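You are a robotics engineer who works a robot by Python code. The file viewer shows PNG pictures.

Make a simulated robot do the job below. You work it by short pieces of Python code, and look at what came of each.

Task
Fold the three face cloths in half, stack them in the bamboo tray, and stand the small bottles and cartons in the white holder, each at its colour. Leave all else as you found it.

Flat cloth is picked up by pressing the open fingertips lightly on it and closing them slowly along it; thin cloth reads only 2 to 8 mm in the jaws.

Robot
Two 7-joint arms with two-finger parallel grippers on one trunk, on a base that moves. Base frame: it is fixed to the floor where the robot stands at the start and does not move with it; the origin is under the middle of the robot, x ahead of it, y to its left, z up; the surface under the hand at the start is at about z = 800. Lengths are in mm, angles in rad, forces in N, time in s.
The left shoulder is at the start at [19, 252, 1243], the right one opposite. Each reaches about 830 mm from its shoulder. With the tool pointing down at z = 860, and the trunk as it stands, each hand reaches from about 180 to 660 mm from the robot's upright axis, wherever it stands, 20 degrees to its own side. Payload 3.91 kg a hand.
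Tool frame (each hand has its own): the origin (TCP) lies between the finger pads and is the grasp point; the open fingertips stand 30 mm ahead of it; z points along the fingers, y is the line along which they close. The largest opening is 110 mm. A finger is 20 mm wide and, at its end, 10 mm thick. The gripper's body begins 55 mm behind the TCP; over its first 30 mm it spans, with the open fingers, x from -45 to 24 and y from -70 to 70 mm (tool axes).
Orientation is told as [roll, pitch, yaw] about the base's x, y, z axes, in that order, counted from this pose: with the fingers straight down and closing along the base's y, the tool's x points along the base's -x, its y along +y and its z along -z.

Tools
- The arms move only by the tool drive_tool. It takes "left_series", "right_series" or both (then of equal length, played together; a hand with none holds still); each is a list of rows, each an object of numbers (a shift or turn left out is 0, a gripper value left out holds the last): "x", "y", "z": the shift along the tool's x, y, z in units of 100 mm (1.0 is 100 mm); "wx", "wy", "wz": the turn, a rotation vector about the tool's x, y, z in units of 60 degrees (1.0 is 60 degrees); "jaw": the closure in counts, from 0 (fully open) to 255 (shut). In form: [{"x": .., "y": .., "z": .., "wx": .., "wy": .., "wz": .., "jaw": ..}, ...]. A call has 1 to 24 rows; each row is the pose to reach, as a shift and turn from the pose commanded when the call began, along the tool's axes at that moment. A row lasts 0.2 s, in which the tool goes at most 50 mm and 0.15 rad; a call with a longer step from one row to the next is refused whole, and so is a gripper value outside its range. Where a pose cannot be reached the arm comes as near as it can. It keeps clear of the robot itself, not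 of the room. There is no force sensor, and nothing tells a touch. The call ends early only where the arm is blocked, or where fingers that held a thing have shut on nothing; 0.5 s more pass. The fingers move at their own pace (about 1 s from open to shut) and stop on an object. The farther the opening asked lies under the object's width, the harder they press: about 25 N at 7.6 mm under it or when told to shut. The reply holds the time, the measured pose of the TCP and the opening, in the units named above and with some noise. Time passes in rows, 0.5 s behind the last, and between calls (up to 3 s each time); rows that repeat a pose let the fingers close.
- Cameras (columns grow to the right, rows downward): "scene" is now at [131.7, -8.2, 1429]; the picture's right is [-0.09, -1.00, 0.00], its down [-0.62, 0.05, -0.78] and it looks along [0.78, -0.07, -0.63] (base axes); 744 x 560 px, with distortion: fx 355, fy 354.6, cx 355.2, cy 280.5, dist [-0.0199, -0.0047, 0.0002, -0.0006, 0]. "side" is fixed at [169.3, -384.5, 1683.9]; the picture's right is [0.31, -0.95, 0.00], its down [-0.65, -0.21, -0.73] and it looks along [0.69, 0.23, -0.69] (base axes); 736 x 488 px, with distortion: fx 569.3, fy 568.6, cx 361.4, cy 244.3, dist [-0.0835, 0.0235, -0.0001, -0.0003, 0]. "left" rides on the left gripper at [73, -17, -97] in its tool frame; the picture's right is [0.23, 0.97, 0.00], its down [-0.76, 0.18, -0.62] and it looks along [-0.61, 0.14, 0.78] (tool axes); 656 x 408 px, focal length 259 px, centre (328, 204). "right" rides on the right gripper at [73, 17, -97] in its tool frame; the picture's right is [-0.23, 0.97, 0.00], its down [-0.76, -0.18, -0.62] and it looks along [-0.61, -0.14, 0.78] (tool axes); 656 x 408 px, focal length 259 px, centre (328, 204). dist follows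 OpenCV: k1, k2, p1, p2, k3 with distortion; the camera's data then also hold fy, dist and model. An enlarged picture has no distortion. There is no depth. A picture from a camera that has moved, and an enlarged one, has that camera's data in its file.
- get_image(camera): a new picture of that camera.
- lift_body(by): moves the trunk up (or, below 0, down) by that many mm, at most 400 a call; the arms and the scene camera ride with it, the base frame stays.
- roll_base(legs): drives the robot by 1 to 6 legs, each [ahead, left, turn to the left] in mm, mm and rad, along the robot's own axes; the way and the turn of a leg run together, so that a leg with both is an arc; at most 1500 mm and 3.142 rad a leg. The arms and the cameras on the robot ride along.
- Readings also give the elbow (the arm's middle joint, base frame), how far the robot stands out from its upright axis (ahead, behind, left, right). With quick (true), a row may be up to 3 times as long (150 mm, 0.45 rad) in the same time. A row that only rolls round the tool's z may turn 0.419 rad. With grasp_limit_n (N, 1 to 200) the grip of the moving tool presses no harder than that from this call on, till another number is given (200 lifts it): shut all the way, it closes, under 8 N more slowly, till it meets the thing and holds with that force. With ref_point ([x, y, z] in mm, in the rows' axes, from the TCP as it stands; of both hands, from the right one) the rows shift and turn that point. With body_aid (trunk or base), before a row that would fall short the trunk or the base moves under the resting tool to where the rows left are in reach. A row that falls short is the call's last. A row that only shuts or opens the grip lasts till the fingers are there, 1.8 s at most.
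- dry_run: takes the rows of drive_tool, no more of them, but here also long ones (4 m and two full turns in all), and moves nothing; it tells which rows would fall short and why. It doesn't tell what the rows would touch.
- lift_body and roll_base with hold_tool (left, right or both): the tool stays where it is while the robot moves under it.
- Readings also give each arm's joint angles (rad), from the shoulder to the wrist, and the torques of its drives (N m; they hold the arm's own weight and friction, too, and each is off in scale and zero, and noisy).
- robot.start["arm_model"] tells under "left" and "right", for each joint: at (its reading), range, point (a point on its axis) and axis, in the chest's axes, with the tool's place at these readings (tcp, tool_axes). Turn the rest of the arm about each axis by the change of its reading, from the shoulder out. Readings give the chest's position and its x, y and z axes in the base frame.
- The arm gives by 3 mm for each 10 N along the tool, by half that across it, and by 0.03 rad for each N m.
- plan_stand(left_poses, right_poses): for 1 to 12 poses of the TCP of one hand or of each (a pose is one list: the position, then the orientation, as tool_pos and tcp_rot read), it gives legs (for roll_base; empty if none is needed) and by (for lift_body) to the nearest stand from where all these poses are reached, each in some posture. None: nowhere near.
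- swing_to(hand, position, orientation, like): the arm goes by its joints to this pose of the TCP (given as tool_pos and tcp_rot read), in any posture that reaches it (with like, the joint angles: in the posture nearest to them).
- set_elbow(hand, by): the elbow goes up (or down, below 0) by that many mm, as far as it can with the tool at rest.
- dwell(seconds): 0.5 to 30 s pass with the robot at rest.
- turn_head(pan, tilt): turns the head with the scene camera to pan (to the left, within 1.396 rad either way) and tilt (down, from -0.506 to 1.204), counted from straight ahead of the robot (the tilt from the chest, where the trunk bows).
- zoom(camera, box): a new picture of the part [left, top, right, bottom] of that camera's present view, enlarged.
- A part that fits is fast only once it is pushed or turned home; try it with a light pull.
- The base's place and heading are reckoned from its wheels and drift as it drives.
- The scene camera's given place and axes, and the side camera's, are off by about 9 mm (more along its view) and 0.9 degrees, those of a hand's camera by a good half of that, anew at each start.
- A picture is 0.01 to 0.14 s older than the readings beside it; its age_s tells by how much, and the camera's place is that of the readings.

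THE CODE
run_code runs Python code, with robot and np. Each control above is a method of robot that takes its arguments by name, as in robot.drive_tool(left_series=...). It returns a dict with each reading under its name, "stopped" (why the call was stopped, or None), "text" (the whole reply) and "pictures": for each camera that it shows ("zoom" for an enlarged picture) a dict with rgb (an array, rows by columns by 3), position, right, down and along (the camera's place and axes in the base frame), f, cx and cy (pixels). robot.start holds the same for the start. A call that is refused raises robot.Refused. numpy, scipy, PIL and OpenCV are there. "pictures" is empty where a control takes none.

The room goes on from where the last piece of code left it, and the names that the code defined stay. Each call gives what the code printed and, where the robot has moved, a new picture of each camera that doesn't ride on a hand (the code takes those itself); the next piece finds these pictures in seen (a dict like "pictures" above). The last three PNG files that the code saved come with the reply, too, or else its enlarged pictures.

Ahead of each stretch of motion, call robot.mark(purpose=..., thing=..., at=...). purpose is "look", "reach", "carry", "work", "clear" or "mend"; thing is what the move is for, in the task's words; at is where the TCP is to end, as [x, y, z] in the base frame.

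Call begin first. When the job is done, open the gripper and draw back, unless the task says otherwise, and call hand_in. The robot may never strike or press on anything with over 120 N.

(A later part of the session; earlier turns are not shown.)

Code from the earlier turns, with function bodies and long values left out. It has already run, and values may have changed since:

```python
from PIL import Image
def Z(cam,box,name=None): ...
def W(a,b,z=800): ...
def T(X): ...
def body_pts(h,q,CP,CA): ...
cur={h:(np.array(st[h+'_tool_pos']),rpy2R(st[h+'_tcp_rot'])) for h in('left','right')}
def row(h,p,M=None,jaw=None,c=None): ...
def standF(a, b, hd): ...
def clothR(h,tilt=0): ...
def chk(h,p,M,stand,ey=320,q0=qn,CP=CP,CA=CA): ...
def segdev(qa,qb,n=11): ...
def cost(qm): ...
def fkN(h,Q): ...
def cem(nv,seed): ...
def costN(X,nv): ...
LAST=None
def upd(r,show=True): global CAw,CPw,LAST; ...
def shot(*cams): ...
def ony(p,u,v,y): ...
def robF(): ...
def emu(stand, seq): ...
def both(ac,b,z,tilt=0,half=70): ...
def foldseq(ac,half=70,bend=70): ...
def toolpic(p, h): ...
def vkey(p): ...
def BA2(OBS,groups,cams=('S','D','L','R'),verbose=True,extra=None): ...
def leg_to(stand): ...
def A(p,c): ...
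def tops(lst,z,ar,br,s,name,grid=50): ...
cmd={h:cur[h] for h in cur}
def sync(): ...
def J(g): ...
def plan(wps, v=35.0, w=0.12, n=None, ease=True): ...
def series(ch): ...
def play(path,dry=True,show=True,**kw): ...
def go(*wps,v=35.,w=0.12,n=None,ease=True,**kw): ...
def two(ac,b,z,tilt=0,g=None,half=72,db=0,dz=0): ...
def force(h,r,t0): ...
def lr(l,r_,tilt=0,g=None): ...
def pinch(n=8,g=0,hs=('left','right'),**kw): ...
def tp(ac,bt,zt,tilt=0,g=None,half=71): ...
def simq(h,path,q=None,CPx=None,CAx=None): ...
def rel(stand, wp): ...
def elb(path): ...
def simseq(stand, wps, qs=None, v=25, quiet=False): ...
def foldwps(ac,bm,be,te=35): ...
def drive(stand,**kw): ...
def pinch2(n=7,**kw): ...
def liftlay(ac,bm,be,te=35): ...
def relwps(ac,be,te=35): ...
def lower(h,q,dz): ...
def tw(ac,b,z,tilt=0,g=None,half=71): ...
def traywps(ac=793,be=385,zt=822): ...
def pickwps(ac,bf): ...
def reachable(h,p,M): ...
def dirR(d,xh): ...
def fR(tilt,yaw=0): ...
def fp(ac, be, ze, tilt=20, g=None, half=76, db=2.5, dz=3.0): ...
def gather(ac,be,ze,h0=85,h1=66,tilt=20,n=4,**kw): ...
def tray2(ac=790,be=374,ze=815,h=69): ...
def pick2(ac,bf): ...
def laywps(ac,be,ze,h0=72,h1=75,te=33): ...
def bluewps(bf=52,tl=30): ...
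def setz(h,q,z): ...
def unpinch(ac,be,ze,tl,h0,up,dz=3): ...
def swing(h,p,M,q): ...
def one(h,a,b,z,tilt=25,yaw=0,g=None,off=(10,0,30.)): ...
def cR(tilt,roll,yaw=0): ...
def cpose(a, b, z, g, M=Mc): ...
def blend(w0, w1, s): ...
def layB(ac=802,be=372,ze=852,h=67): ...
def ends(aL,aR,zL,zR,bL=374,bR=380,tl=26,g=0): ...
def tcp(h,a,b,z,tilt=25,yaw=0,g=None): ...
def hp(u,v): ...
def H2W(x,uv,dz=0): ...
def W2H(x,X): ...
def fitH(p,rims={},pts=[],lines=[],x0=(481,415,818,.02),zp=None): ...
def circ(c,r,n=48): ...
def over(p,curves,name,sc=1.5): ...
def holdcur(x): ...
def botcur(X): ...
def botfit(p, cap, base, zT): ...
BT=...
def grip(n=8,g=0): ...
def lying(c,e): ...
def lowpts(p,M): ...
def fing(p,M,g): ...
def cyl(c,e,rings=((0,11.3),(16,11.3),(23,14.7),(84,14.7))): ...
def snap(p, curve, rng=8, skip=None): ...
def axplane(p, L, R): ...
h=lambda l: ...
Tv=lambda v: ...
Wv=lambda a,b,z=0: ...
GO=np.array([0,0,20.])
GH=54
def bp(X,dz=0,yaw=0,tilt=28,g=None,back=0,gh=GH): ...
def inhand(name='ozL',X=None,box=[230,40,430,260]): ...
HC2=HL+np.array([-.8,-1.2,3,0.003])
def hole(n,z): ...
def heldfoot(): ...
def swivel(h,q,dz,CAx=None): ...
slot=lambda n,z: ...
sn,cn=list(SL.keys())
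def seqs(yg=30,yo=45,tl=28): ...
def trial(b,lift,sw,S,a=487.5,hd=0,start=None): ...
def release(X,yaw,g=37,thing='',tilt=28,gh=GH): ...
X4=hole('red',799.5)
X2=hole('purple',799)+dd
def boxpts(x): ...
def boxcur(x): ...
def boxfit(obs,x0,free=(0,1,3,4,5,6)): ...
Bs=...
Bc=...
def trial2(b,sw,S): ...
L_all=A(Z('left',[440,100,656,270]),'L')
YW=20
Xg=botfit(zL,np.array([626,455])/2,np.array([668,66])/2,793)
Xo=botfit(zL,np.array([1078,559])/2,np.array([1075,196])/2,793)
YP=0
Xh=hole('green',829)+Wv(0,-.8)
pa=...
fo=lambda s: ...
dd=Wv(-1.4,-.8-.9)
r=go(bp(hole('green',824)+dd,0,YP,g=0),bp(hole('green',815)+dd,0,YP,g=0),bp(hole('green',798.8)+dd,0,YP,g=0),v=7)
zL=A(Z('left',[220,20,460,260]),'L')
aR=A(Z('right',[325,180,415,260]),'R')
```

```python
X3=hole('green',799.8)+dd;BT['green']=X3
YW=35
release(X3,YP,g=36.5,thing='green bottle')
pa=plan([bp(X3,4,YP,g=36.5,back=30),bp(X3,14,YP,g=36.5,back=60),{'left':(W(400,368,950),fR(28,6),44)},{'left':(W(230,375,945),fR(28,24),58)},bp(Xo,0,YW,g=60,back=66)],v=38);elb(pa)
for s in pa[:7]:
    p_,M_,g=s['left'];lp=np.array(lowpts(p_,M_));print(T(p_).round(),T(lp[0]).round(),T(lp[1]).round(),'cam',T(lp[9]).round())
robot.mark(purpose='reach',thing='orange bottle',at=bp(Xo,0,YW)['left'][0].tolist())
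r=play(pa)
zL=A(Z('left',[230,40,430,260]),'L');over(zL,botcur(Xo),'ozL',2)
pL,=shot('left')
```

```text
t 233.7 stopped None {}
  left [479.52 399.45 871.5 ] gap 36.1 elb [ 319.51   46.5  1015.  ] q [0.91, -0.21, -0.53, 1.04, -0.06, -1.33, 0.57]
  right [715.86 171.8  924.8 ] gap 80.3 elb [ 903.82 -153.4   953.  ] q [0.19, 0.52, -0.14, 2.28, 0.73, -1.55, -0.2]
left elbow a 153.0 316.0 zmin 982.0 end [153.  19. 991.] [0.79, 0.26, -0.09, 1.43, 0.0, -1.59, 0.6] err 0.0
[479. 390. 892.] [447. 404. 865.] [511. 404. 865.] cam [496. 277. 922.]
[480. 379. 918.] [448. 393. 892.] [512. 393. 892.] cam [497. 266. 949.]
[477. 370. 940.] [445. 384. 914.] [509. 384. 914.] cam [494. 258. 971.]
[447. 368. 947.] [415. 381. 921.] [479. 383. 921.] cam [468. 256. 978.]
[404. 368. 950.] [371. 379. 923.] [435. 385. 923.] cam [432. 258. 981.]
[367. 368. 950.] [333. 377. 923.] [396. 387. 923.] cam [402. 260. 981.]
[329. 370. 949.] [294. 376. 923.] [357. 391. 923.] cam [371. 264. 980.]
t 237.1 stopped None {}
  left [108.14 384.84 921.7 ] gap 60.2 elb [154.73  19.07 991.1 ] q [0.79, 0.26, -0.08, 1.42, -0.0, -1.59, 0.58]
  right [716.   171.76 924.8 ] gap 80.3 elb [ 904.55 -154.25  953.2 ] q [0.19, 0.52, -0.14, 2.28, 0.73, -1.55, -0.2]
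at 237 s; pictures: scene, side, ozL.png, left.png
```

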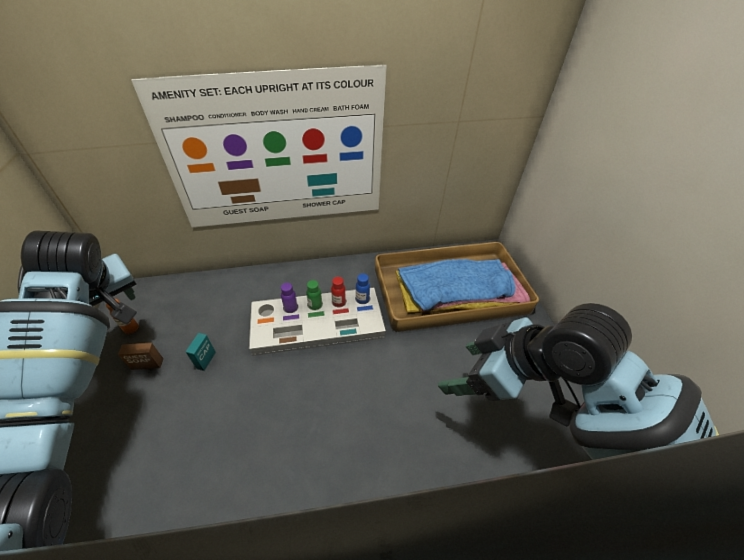

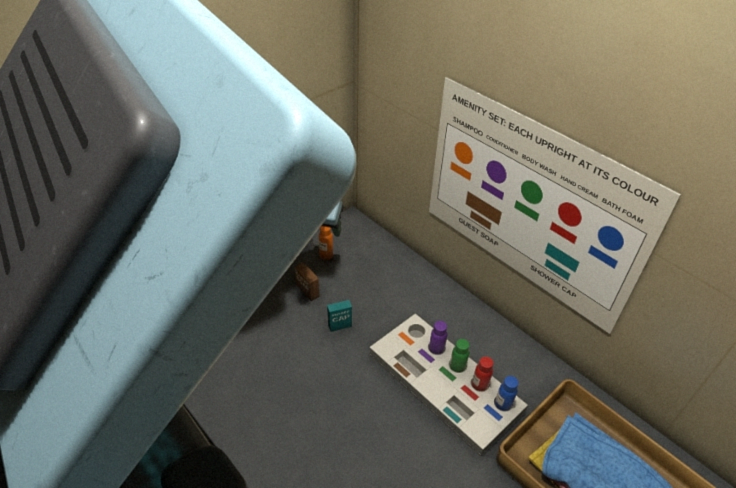

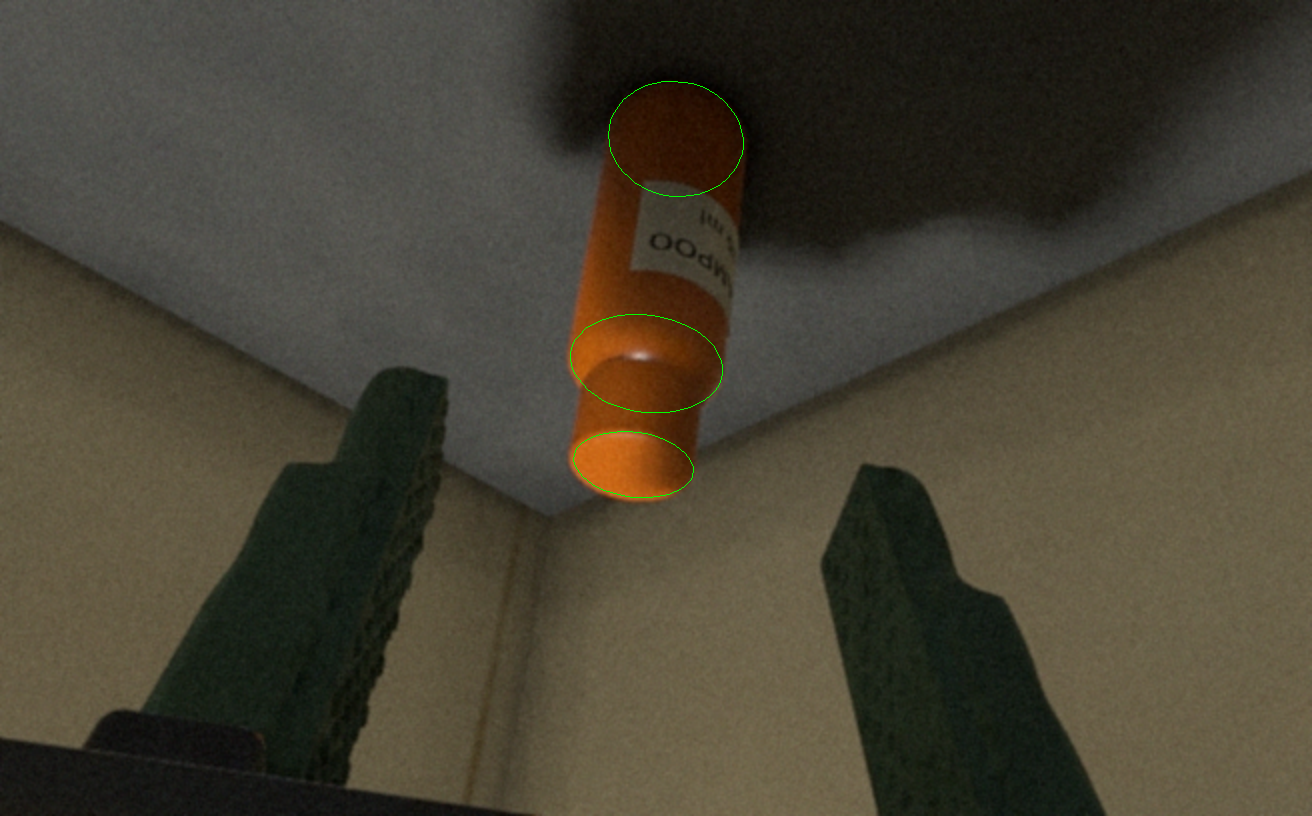

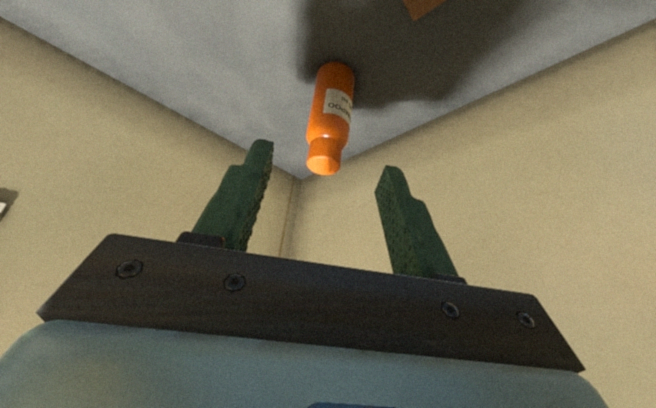

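```python
print(T(cur['left'][0])-T(cmd['left'][0]))
TRK=Wv(.9,.6,-.7)
S_soap2=A(Z('scene',[100,320,185,384]),'S');S_cap2=A(Z('scene',[160,320,245,384]),'S');D_cart=A(Z('side',[280,255,400,340]),'D')
r=go(bp(Xo,0,YW,g=56,back=25),bp(Xo,0,YW,g=46),v=22)
r=grip(8)
assert 27<r['left_finger_gap']<31
print(T(heldfoot()),T(Xo))
YP=-4
Xh=hole('orange',828.5)+Wv(-.3,-.8)
robot.mark(purpose='carry',thing='orange bottle',at=bp(hole('orange',799),0,YP)['left'][0].tolist())
pa=plan([bp(Xo,26,YW,g=0),bp(W(220,420,848),0,16,g=0),bp(Xh+Wv(-14,1,10),0,YP+1,g=0),bp(Xh,0,YP,g=0)],v=30);elb(pa)
r=play(pa)
zL=A(Z('left',[220,20,460,260]),'L');over(zL,botcur(heldfoot())+holdcur(HC2),'ozL',2)
aR=A(Z('right',[355,185,435,255]),'R');Image.fromarray(aR['rgb']).resize((1312,816),Image.BICUBIC).save('zR.png')
```

```text
[ 0.63  0.72 -0.73]
t 238.4 stopped None {}
  left [ 90.21 410.37 863.7 ] gap 48.2 elb [ 157.14   30.94 1000.  ] q [0.83, 0.25, -0.09, 1.15, -0.0, -1.36, 0.58]
  right [715.86 171.8  924.9 ] gap 80.3 elb [ 904.55 -154.25  953.2 ] q [0.19, 0.52, -0.14, 2.28, 0.73, -1.55, -0.2]
t 240.0 stopped None {}
  left [ 90.26 410.28 863.4 ] gap 29.2 elb [ 157.51   30.11 1000.2 ] q [0.83, 0.25, -0.09, 1.15, -0.0, -1.36, 0.58]
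  right [715.86 171.8  924.8 ] gap 80.3 elb [ 904.55 -154.25  953.2 ] q [0.19, 0.52, -0.14, 2.28, 0.73, -1.55, -0.2]
[ 85.22 417.89 791.71] [ 84.66 418.09 792.1 ]
left elbow a 154.0 253.0 zmin 989.0 end [253.  33. 989.] [0.82, -0.01, -0.4, 1.35, 0.07, -1.46, 0.33] err 0.0
t 243.0 stopped None {}
  left [374.95 397.27 900.7 ] gap 29.2 elb [251.41  34.24 988.9 ] q [0.83, -0.01, -0.41, 1.35, 0.08, -1.47, 0.33]
  right [715.86 171.8  924.8 ] gap 80.3 elb [ 903.96 -153.44  952.  ] q [0.19, 0.52, -0.14, 2.28, 0.73, -1.55, -0.19]
at 243 s; pictures: scene, side, ozL.png, zR.png
```

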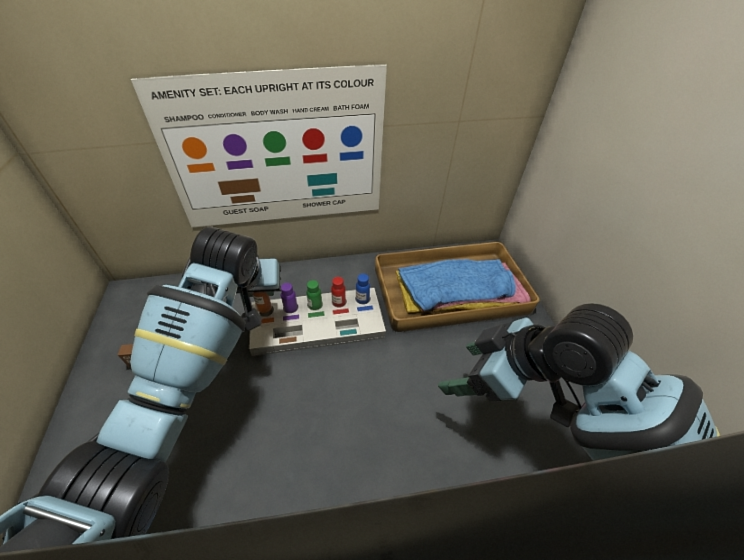

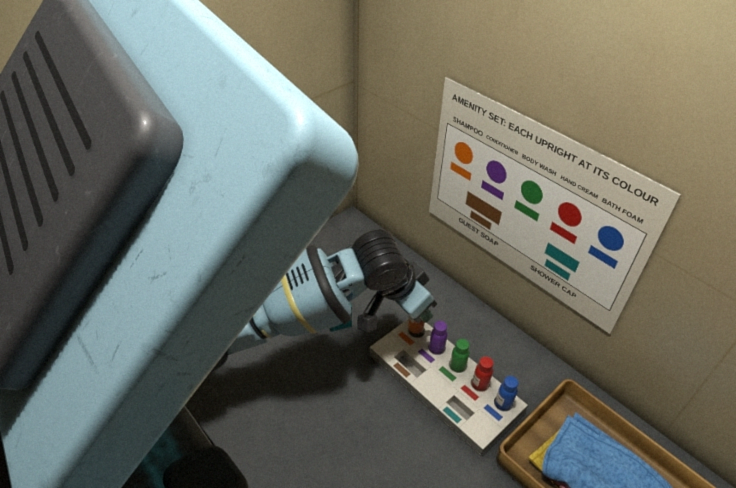

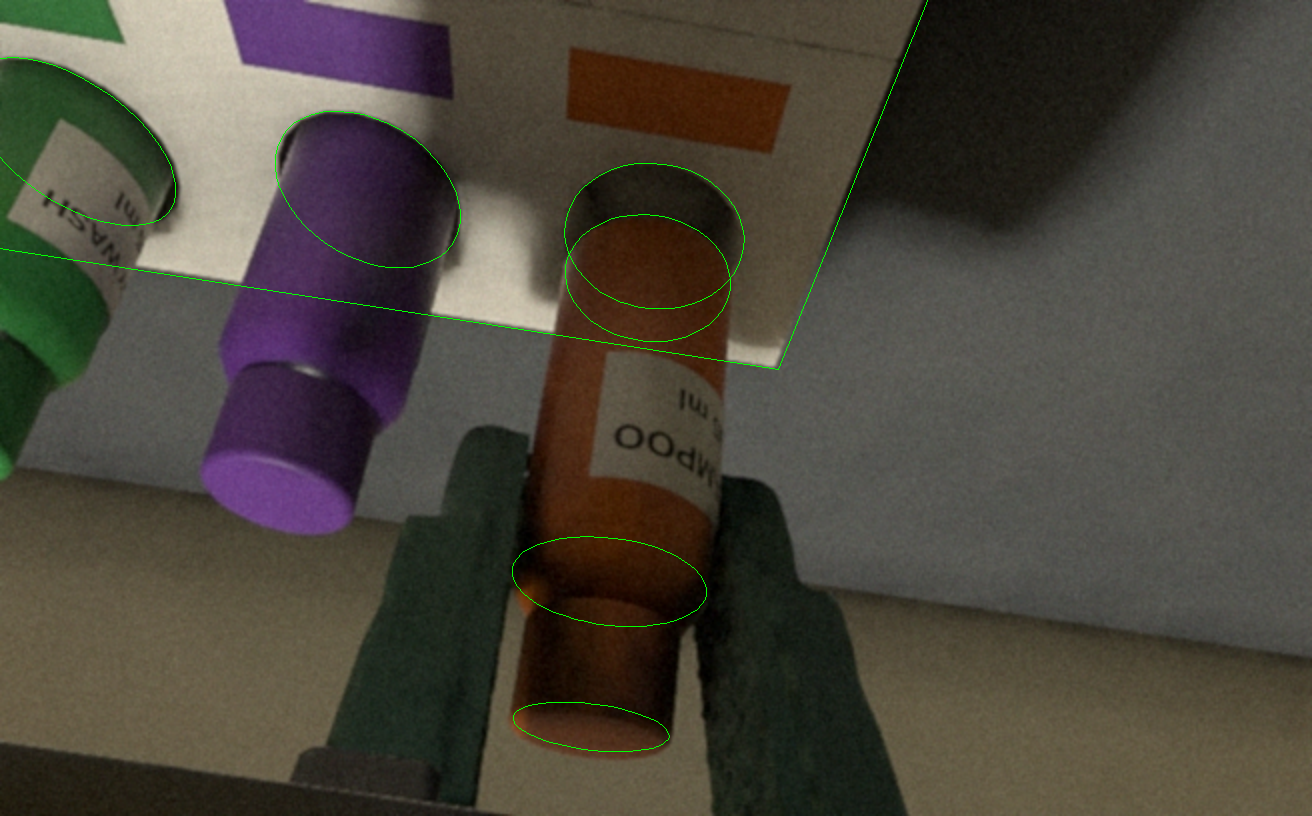

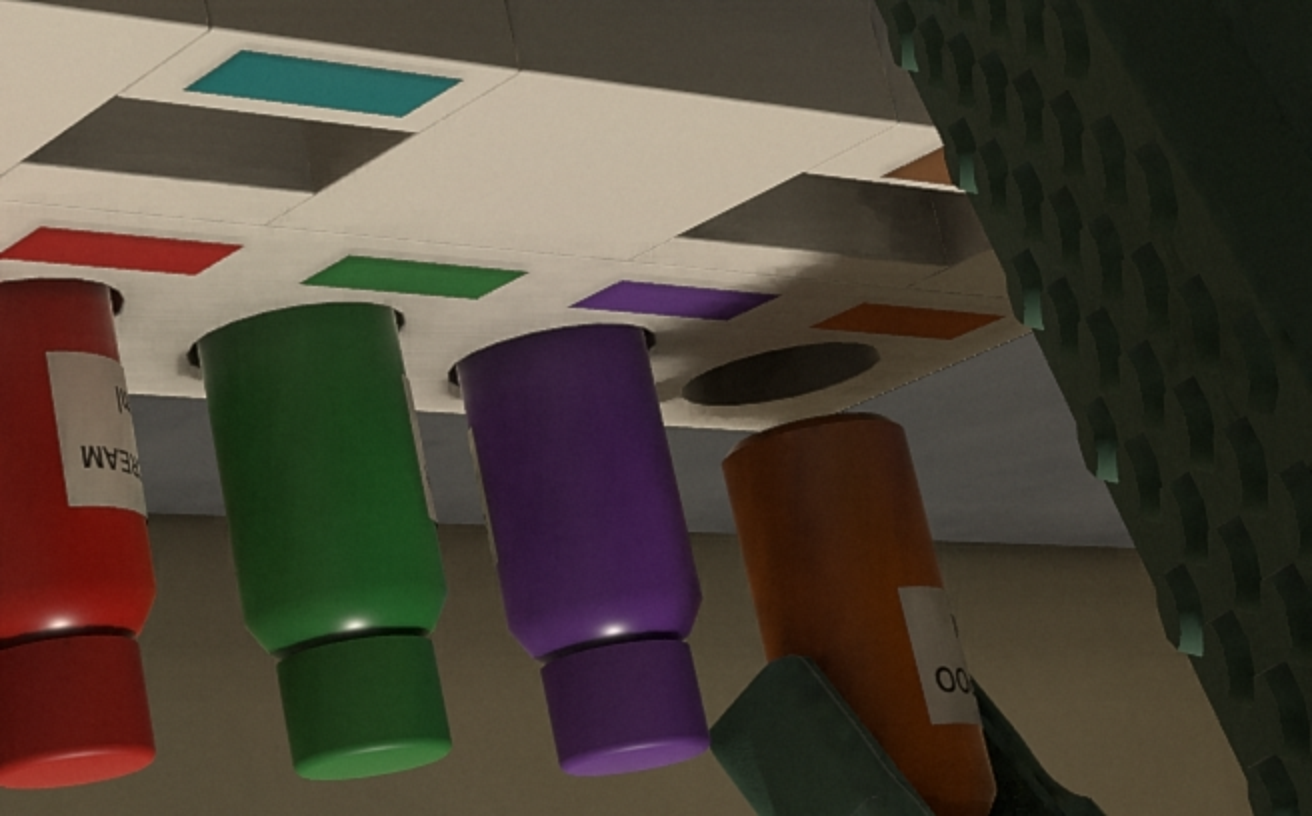

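```python
dd=Wv(-.3+.3,-.8+2.2)
r=go(bp(hole('orange',822.5)+dd,0,YP,g=0),v=6)
zL=A(Z('left',[220,20,460,260]),'L');over(zL,botcur(heldfoot())+holdcur(HC2),'ozL',2)
aR=A(Z('right',[355,185,435,255]),'R');Image.fromarray(aR['rgb']).resize((1312,816),Image.BICUBIC).save('zR.png')
zD=Z('side',[385,300,460,350],'zD')
```

```text
t 243.8 stopped None {}
  left [374.99 399.38 894.9 ] gap 29.2 elb [252.22  34.83 989.  ] q [0.83, -0.01, -0.41, 1.33, 0.08, -1.45, 0.33]
  right [715.86 171.8  924.8 ] gap 80.3 elb [ 903.96 -153.44  952.  ] q [0.19, 0.52, -0.14, 2.28, 0.73, -1.55, -0.19]
at 244 s; pictures: scene, side, ozL.png, zR.png, zD.png
```

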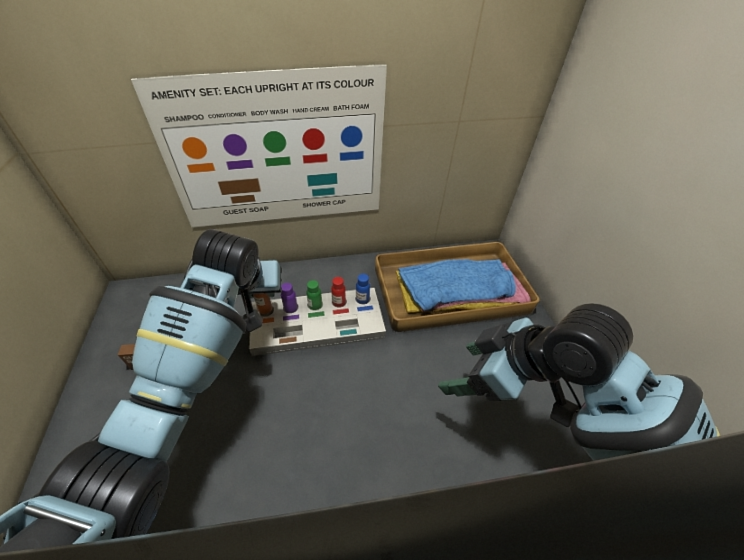

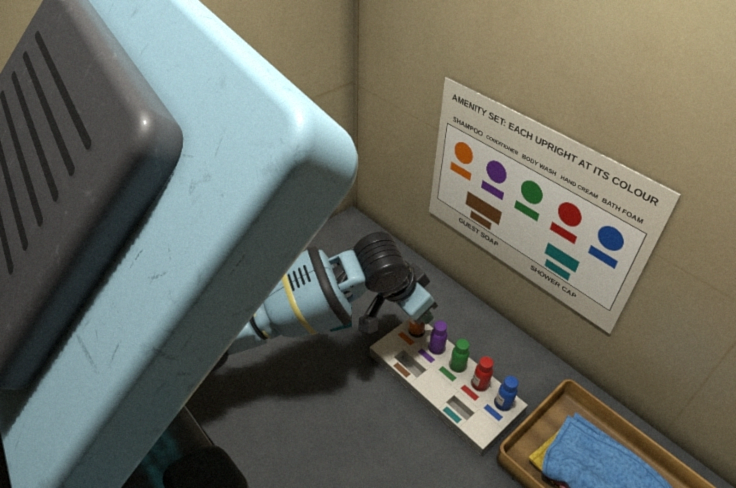

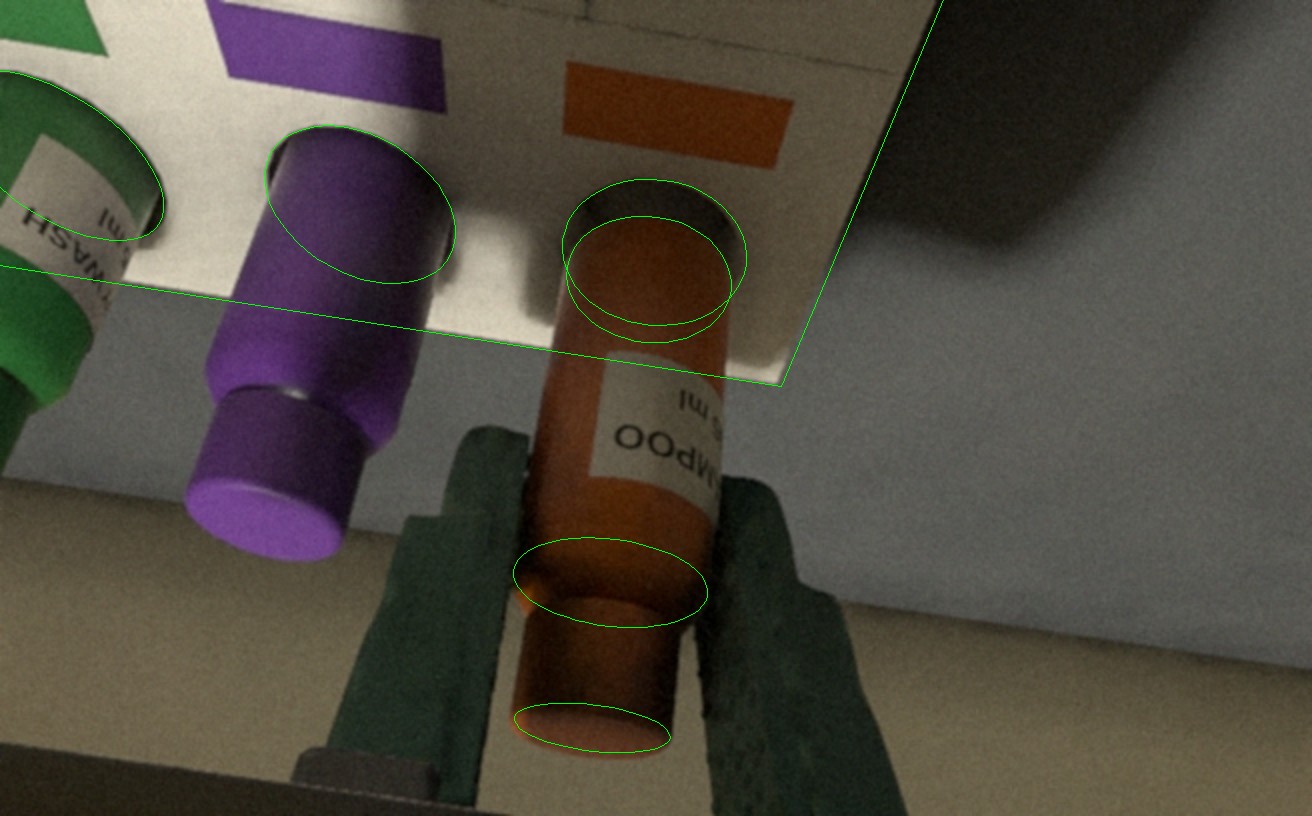

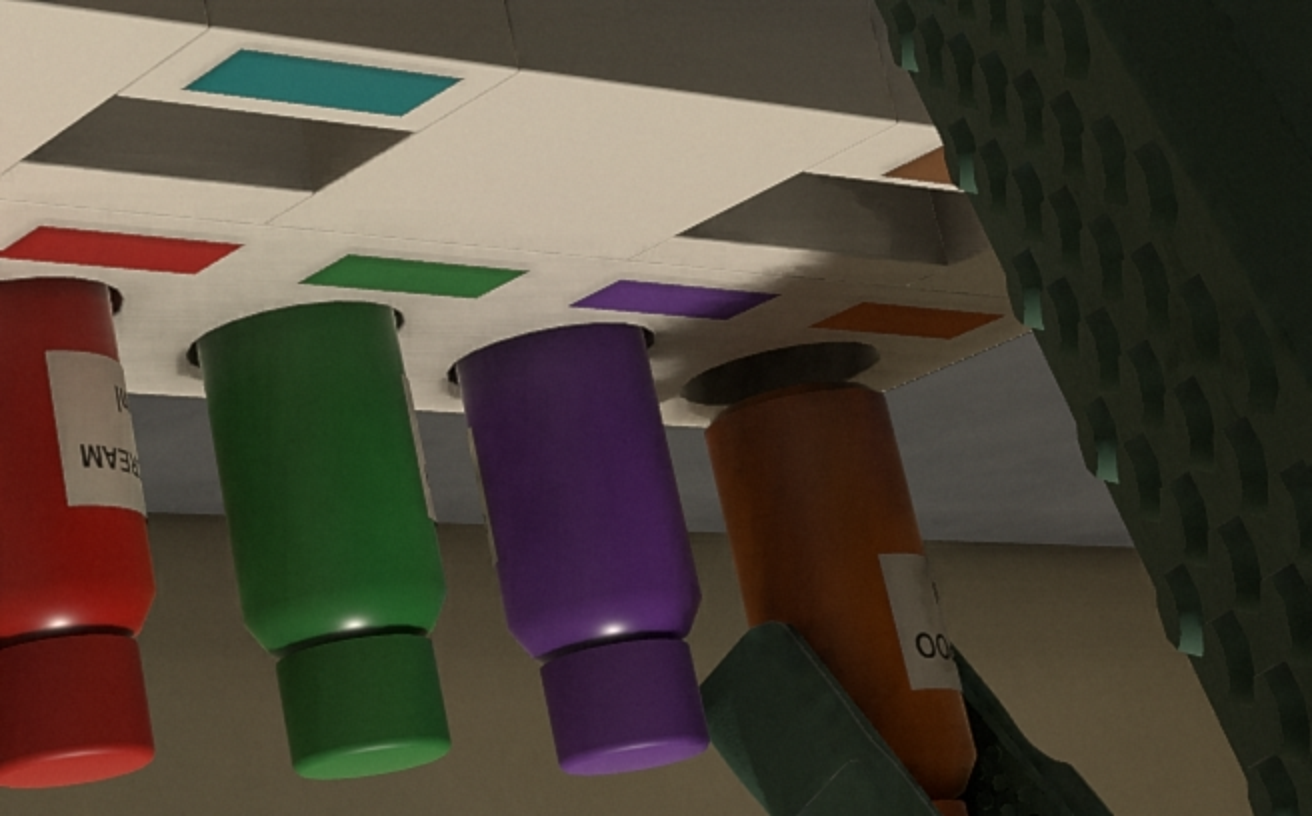

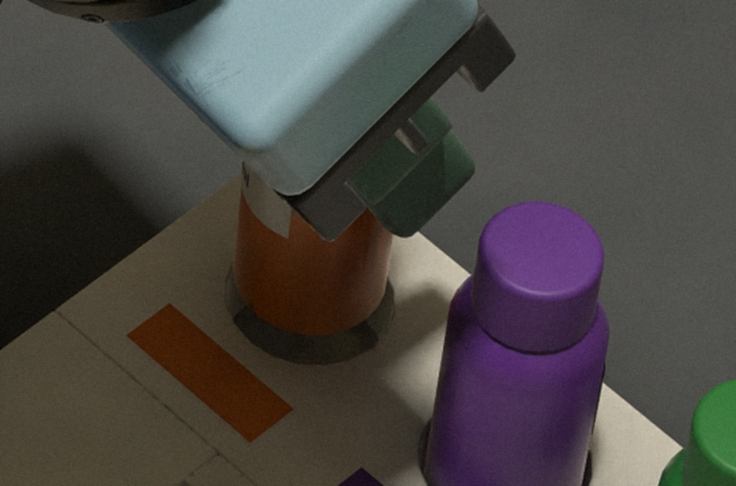

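```python
dd=dd+Wv(0,.4)
r=go(bp(hole('orange',815)+dd,0,YP,g=0),bp(hole('orange',798.3)+dd,0,YP,g=0),v=7)
print('dz',(cur['left'][0]-cmd['left'][0])[2],T(heldfoot()))
aR=A(Z('right',[355,185,435,255]),'R');Image.fromarray(aR['rgb']).save('zR.png')
hh=lambda d:{k:np.array(v)/2 for k,v in d.items()}
BsL=boxfit([(L_all,hh({'bfr':(901,192),'bkr':(801,247),'bfl':(1100,252),'tfl':(1188,477),'tfr':(976,420),'tkr':(861,463),'tkl':(1064,513)}))],Bs,free=(0,1,2,3))
BcL=boxfit([(L_all,hh({'bfl':(614,44),'bfr':(396,157),'bkl':(660,89),'tfl':(678,315),'tfr':(427,401),'tkl':(724,354),'tkr':(474,430)}))],Bc,free=(0,1,2,3))
over(L_all,boxcur(BsL)+boxcur(BcL),'ozL',2)
Image.fromarray(np.vstack([S_soap2['rgb'],S_cap2['rgb']])).save('cart.png')
```

```text
t 245.0 stopped None {}
  left [375.04 399.88 870.7 ] gap 29.2 elb [253.04  29.51 986.  ] q [0.81, -0.01, -0.42, 1.27, 0.08, -1.38, 0.34]
  right [715.81 171.88 924.8 ] gap 80.3 elb [ 903.96 -153.44  952.  ] q [0.19, 0.52, -0.14, 2.28, 0.73, -1.55, -0.19]
dz 0.04104814282140978 [376.01 408.96 799.01]
[138.3  326.04 790.72  -2.26  55.56  21.57  56.63] res [-0.2  0.1  0.1 -0.3 -1.1 -1.6 -0.1 -0.7  0.2  1.4  1.1  1.  -0.1 -0.2]
[254.54 319.68 791.56  67.35  44.25  17.46  61.61] res [ 1.1  0.7 -0.4  0.3 -0.8 -1.1  0.3  0.5  0.2  0.5 -0.5 -1.   0.   0.2]
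at 245 s; pictures: scene, side, zR.png, ozL.png, cart.png
```

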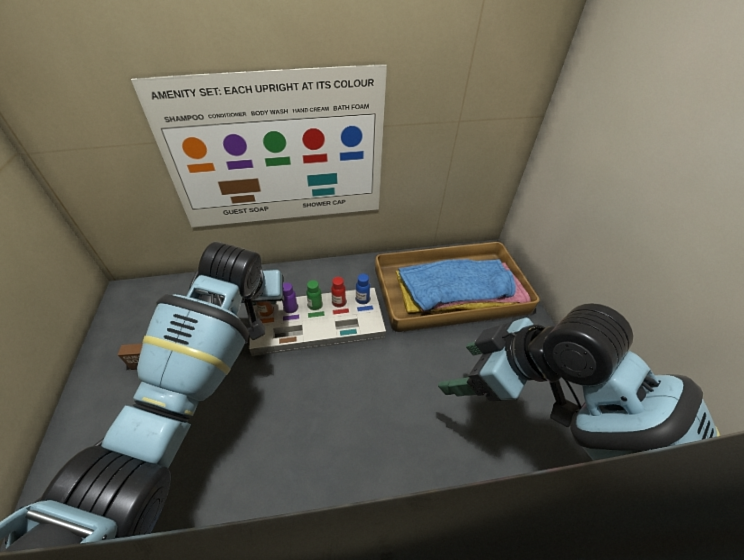

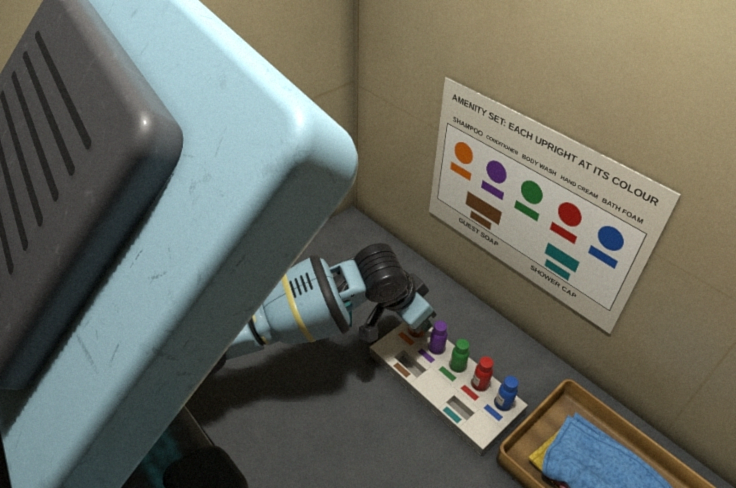

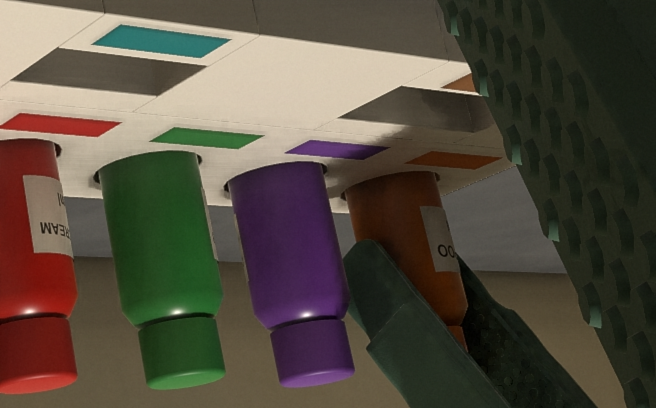

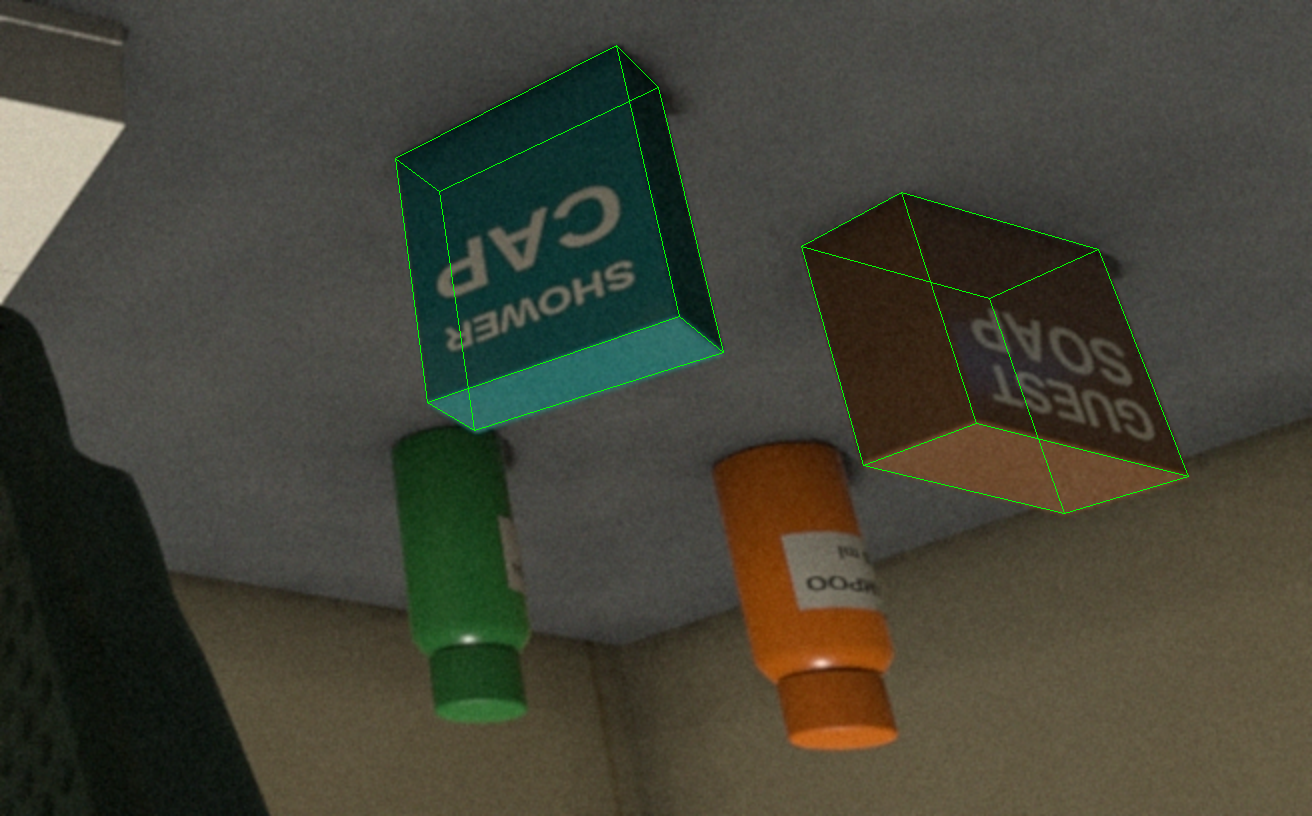

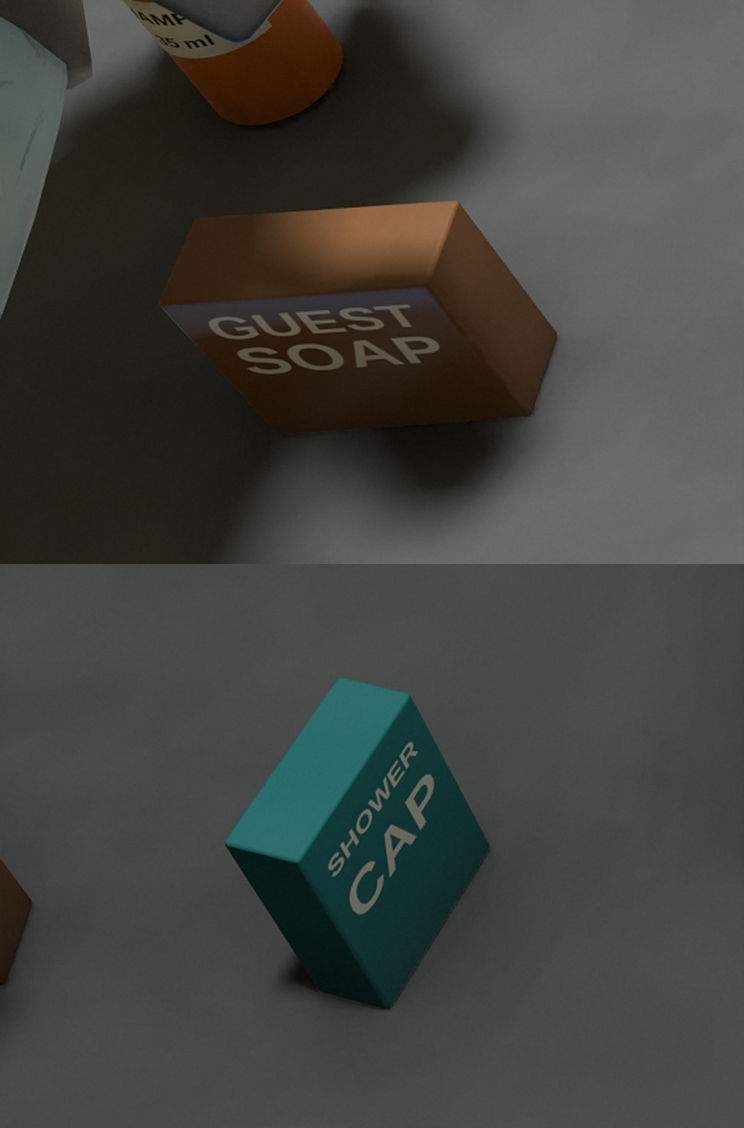

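```python
X1=hole('orange',799)+dd;BT['orange']=X1
Xs=W(139,326,792);Xc=W(255,320,792)
def trial3(S,sw=0):
    sv=dict(cmd);q=swivel('left',LAST['left_joint angles'],sw);s=''
    for n,w in S:
        pth=plan(w,40);o=simq('left',pth,q);q=o[-1][0];E=np.array([T(x[1]) for x in o]);Q=np.array([x[0] for x in o]);cmd['left']=w[-1]['left'][:2]
        s+='%s a%d z%d q2 %.2f q4 %.1f q6 %.2f%s|'%(n,E[:,0].min(),E[:,2].min(),Q[:,1].min(),Q[:,3].min(),Q[:,5].min(),' ERR%d'%max(x[2] for x in o) if max(x[2] for x in o)>1 else '')
    cmd.update(sv);print(s)
for tl in(28,35,42):
    C_=[('c',[bp(Xc,0,67,tl,back=60,gh=46),bp(Xc,0,67,tl,gh=46)]),('cs',[bp(slot(cn,835),0,2,tl,gh=46),bp(slot(cn,799),0,2,tl,gh=46),bp(slot(cn,799),0,2,tl,gh=46,back=55)])]
    S_=[('s',[bp(Xs,0,-2,tl,back=60,gh=42),bp(Xs,0,-2,tl,gh=42)]),('ss',[bp(slot(sn,835),0,2,tl,gh=42),bp(slot(sn,799),0,2,tl,gh=42),bp(slot(sn,799),0,2,tl,gh=42,back=55)])]
    st=[('r',[bp(X1,12,YP,back=60)])]
    print(tl);trial3(st+C_+S_);trial3(st+S_+C_)
```

```text
28
r a245 z981 q2 -0.00 q4 1.4 q6 -1.61|c a252 z958 q2 -0.15 q4 1.4 q6 -1.94|cs a280 z958 q2 -0.31 q4 1.1 q6 -1.77|s a97 z931 q2 -0.22 q4 1.5 q6 -1.72|ss a130 z944 q2 -0.09 q4 1.5 q6 -1.66|
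r a245 z981 q2 -0.00 q4 1.4 q6 -1.61|s a105 z948 q2 0.08 q4 1.7 q6 -1.70|ss a138 z943 q2 -0.11 q4 1.5 q6 -1.65|c a286 z952 q2 -0.22 q4 1.4 q6 -1.91|cs a294 z958 q2 -0.35 q4 1.1 q6 -1.74|
35
r a245 z981 q2 -0.00 q4 1.4 q6 -1.61|c a252 z955 q2 -0.16 q4 1.4 q6 -1.91|cs a279 z954 q2 -0.27 q4 1.2 q6 -1.74|s a65 z926 q2 -0.17 q4 1.6 q6 -1.61|ss a104 z941 q2 -0.03 q4 1.5 q6 -1.55|
r a245 z981 q2 -0.00 q4 1.4 q6 -1.61|s a100 z942 q2 0.09 q4 1.7 q6 -1.65|ss a134 z933 q2 -0.11 q4 1.5 q6 -1.53|c a295 z939 q2 -0.28 q4 1.4 q6 -1.83|cs a309 z955 q2 -0.35 q4 1.2 q6 -1.67|
42
r a245 z981 q2 -0.00 q4 1.4 q6 -1.61|c a253 z953 q2 -0.17 q4 1.4 q6 -1.88|cs a278 z952 q2 -0.23 q4 1.3 q6 -1.71|s a24 z924 q2 -0.12 q4 1.6 q6 -1.50|ss a70 z935 q2 0.04 q4 1.6 q6 -1.45|
r a245 z981 q2 -0.00 q4 1.4 q6 -1.61|s a94 z938 q2 0.08 q4 1.7 q6 -1.63|ss a132 z925 q2 -0.13 q4 1.6 q6 -1.38|c a304 z929 q2 -0.36 q4 1.4 q6 -1.72|cs a329 z954 q2 -0.37 q4 1.3 q6 -1.57|
at 245 s; pictures: none, as the robot has not moved
```

```python
TLc,GHc=30,46;TLs,GHs=22,42
C_=[('c',[bp(Xc,0,67,TLc,back=52,gh=46),bp(Xc,0,67,TLc,gh=46)]),('cs',[bp(slot(cn,835),0,2,TLc,gh=46),bp(slot(cn,799),0,2,TLc,gh=46),bp(slot(cn,799),0,2,TLc,gh=46,back=55)])]
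S_=[('s',[bp(Xs,0,-2,TLs,back=52,gh=42),bp(Xs,0,-2,TLs,gh=42)]),('ss',[bp(slot(sn,835),0,2,TLs,gh=42),bp(slot(sn,799),0,2,TLs,gh=42),bp(slot(sn,799),0,2,TLs,gh=42,back=55)])]
trial3(st+C_+S_)
release(X1,YP,g=37,thing='orange bottle')
YW=67.3
pa=plan([bp(X1,4,YP,g=37,back=30),bp(X1,12,YP,g=38,back=58),{'left':(W(335,338,932),fR(29,30),56)},bp(Xc,0,YW,TLc,g=72,back=52,gh=GHc)],v=34,w=.13);elb(pa)
for s in pa:
    p_,M_,g=s['left'];lp=np.array(lowpts(p_,M_));print(T(p_).round(),T(lp[0]).round(),T(lp[1]).round(),'cam',T(lp[9]).round())
robot.mark(purpose='reach',thing='shower cap carton',at=bp(Xc,0,YW,TLc,gh=GHc)['left'][0].tolist())
r=play(pa)
zL=A(Z('left',[230,20,430,220]),'L');over(zL,boxcur(BcL),'ozL',2)
pL,=shot('left')
```

```text
r a245 z981 q2 -0.00 q4 1.4 q6 -1.61|c a252 z957 q2 -0.15 q4 1.4 q6 -1.91|cs a280 z957 q2 -0.30 q4 1.2 q6 -1.76|s a106 z936 q2 -0.21 q4 1.5 q6 -1.75|ss a136 z953 q2 -0.10 q4 1.4 q6 -1.74|
t 245.6 stopped None {}
  left [375.04 399.88 870.6 ] gap 37.2 elb [253.04  29.51 986.  ] q [0.81, -0.01, -0.42, 1.27, 0.08, -1.38, 0.33]
  right [715.86 171.8  924.8 ] gap 80.3 elb [ 903.96 -153.44  952.  ] q [0.19, 0.52, -0.14, 2.28, 0.73, -1.55, -0.19]
left elbow a 245.0 288.0 zmin 962.0 end [288.  -9. 962.] [0.67, -0.13, -0.28, 1.53, -0.54, -1.9, 1.27] err 0.0
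[374. 393. 885.] [343. 409. 859.] [407. 405. 859.] cam [383. 280. 916.]
[373. 386. 902.] [342. 402. 875.] [406. 398. 875.] cam [382. 272. 933.]
[373. 377. 926.] [342. 393. 899.] [406. 389. 899.] cam [382. 264. 957.]
[371. 371. 935.] [340. 387. 908.] [404. 383. 908.] cam [380. 257. 965.]
[366. 365. 934.] [335. 379. 908.] [399. 378. 908.] cam [381. 252. 965.]
[360. 359. 934.] [328. 371. 908.] [391. 375. 908.] cam [385. 247. 964.]
[354. 352. 934.] [319. 360. 907.] [382. 373. 907.] cam [392. 245. 964.]
[346. 346. 933.] [311. 349. 907.] [372. 371. 907.] cam [400. 245. 962.]
[339. 341. 932.] [303. 339. 906.] [361. 368. 906.] cam [405. 247. 961.]
[331. 335. 931.] [296. 330. 905.] [350. 365. 905.] cam [407. 250. 960.]
[324. 330. 929.] [290. 321. 903.] [339. 361. 903.] cam [408. 253. 957.]
[317. 325. 925.] [284. 313. 899.] [329. 358. 899.] cam [409. 256. 953.]
[310. 320. 920.] [278. 305. 894.] [319. 354. 894.] cam [408. 260. 948.]
[303. 316. 915.] [273. 298. 889.] [309. 350. 889.] cam [406. 265. 942.]
[297. 312. 910.] [268. 291. 884.] [300. 347. 884.] cam [404. 269. 937.]
[292. 308. 905.] [264. 286. 879.] [293. 344. 879.] cam [401. 274. 932.]
[287. 306. 901.] [261. 282. 875.] [286. 341. 875.] cam [399. 277. 928.]
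t 249.3 stopped None {}
  left [288.2  305.55 900.5 ] gap 72.2 elb [288.67  -8.92 962.9 ] q [0.67, -0.13, -0.27, 1.52, -0.54, -1.9, 1.26]
  right [715.86 171.8  924.8 ] gap 80.3 elb [ 903.87 -153.49  953.1 ] q [0.19, 0.52, -0.14, 2.28, 0.73, -1.55, -0.2]
at 249 s; pictures: scene, side, ozL.png, left.png
```

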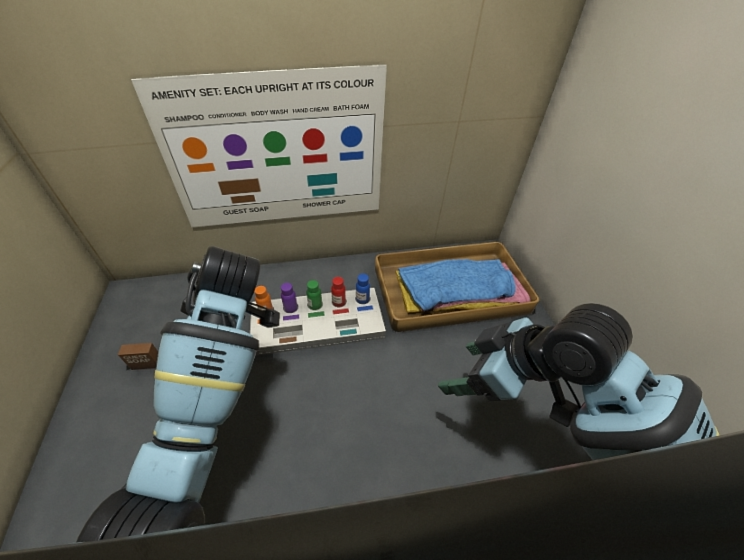

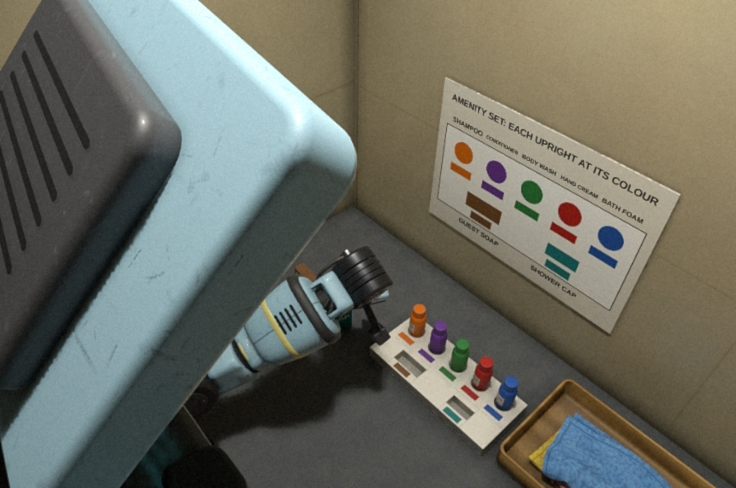

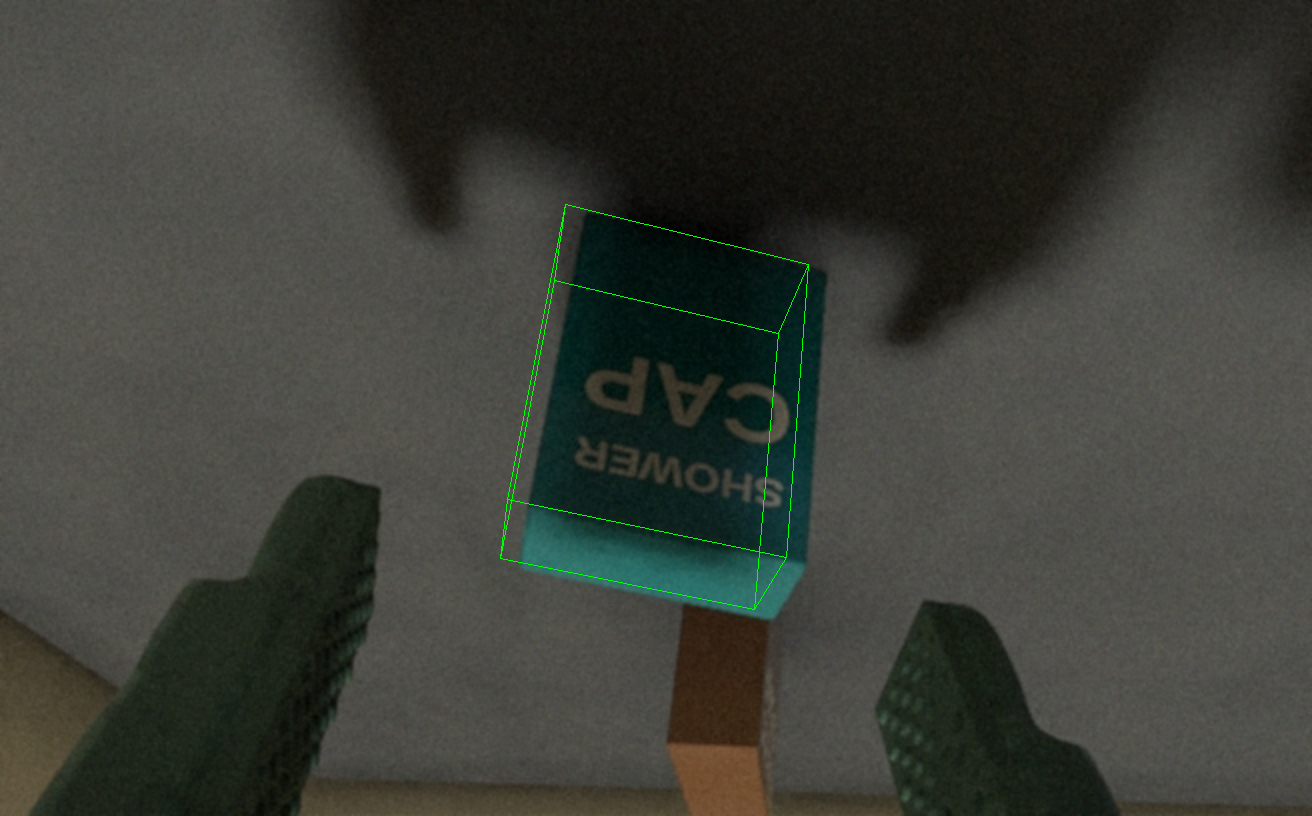

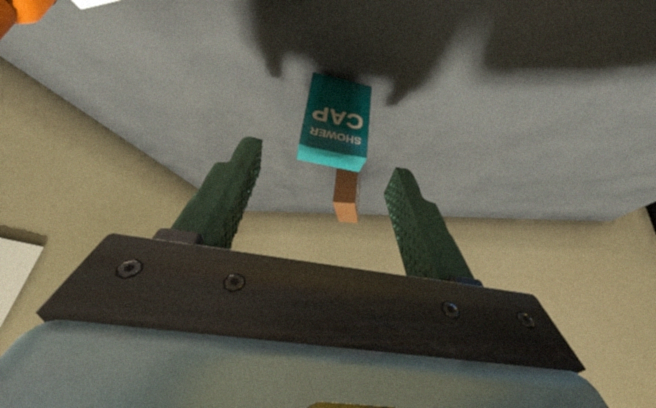

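```python
BcL=boxfit([(zL,hh({'bfr':(583,209),'bfl':(827,271),'tfr':(527,506),'tfl':(807,563),'tkr':(520,568),'tkl':(775,620)}))],BcL,free=(0,1,2,3))
BcL2=boxfit([(zL,hh({'bfr':(583,209),'bfl':(827,271),'tfr':(527,506),'tfl':(807,563),'tkr':(520,568),'tkl':(775,620)}))],np.r_[BcL[:2],792.3,BcL[3:]],free=(0,1,3,4,5,6))
over(zL,boxcur(BcL2),'ozL',2)
```

```text
[254.45 316.16 793.13  67.45  44.25  17.46  61.61] res [ 0.   0.3  0.1 -0.7  0.4  1.   0.3  1.3 -0.5 -0.7 -0.3 -1.4]
[253.07 316.55 792.3   67.55  44.62  18.64  61.57] res [-0.1  0.5  0.3 -0.5  0.5  0.1  0.6  0.4 -0.6  0.1 -0.8 -0.8]
at 249 s; pictures: ozL.png
```

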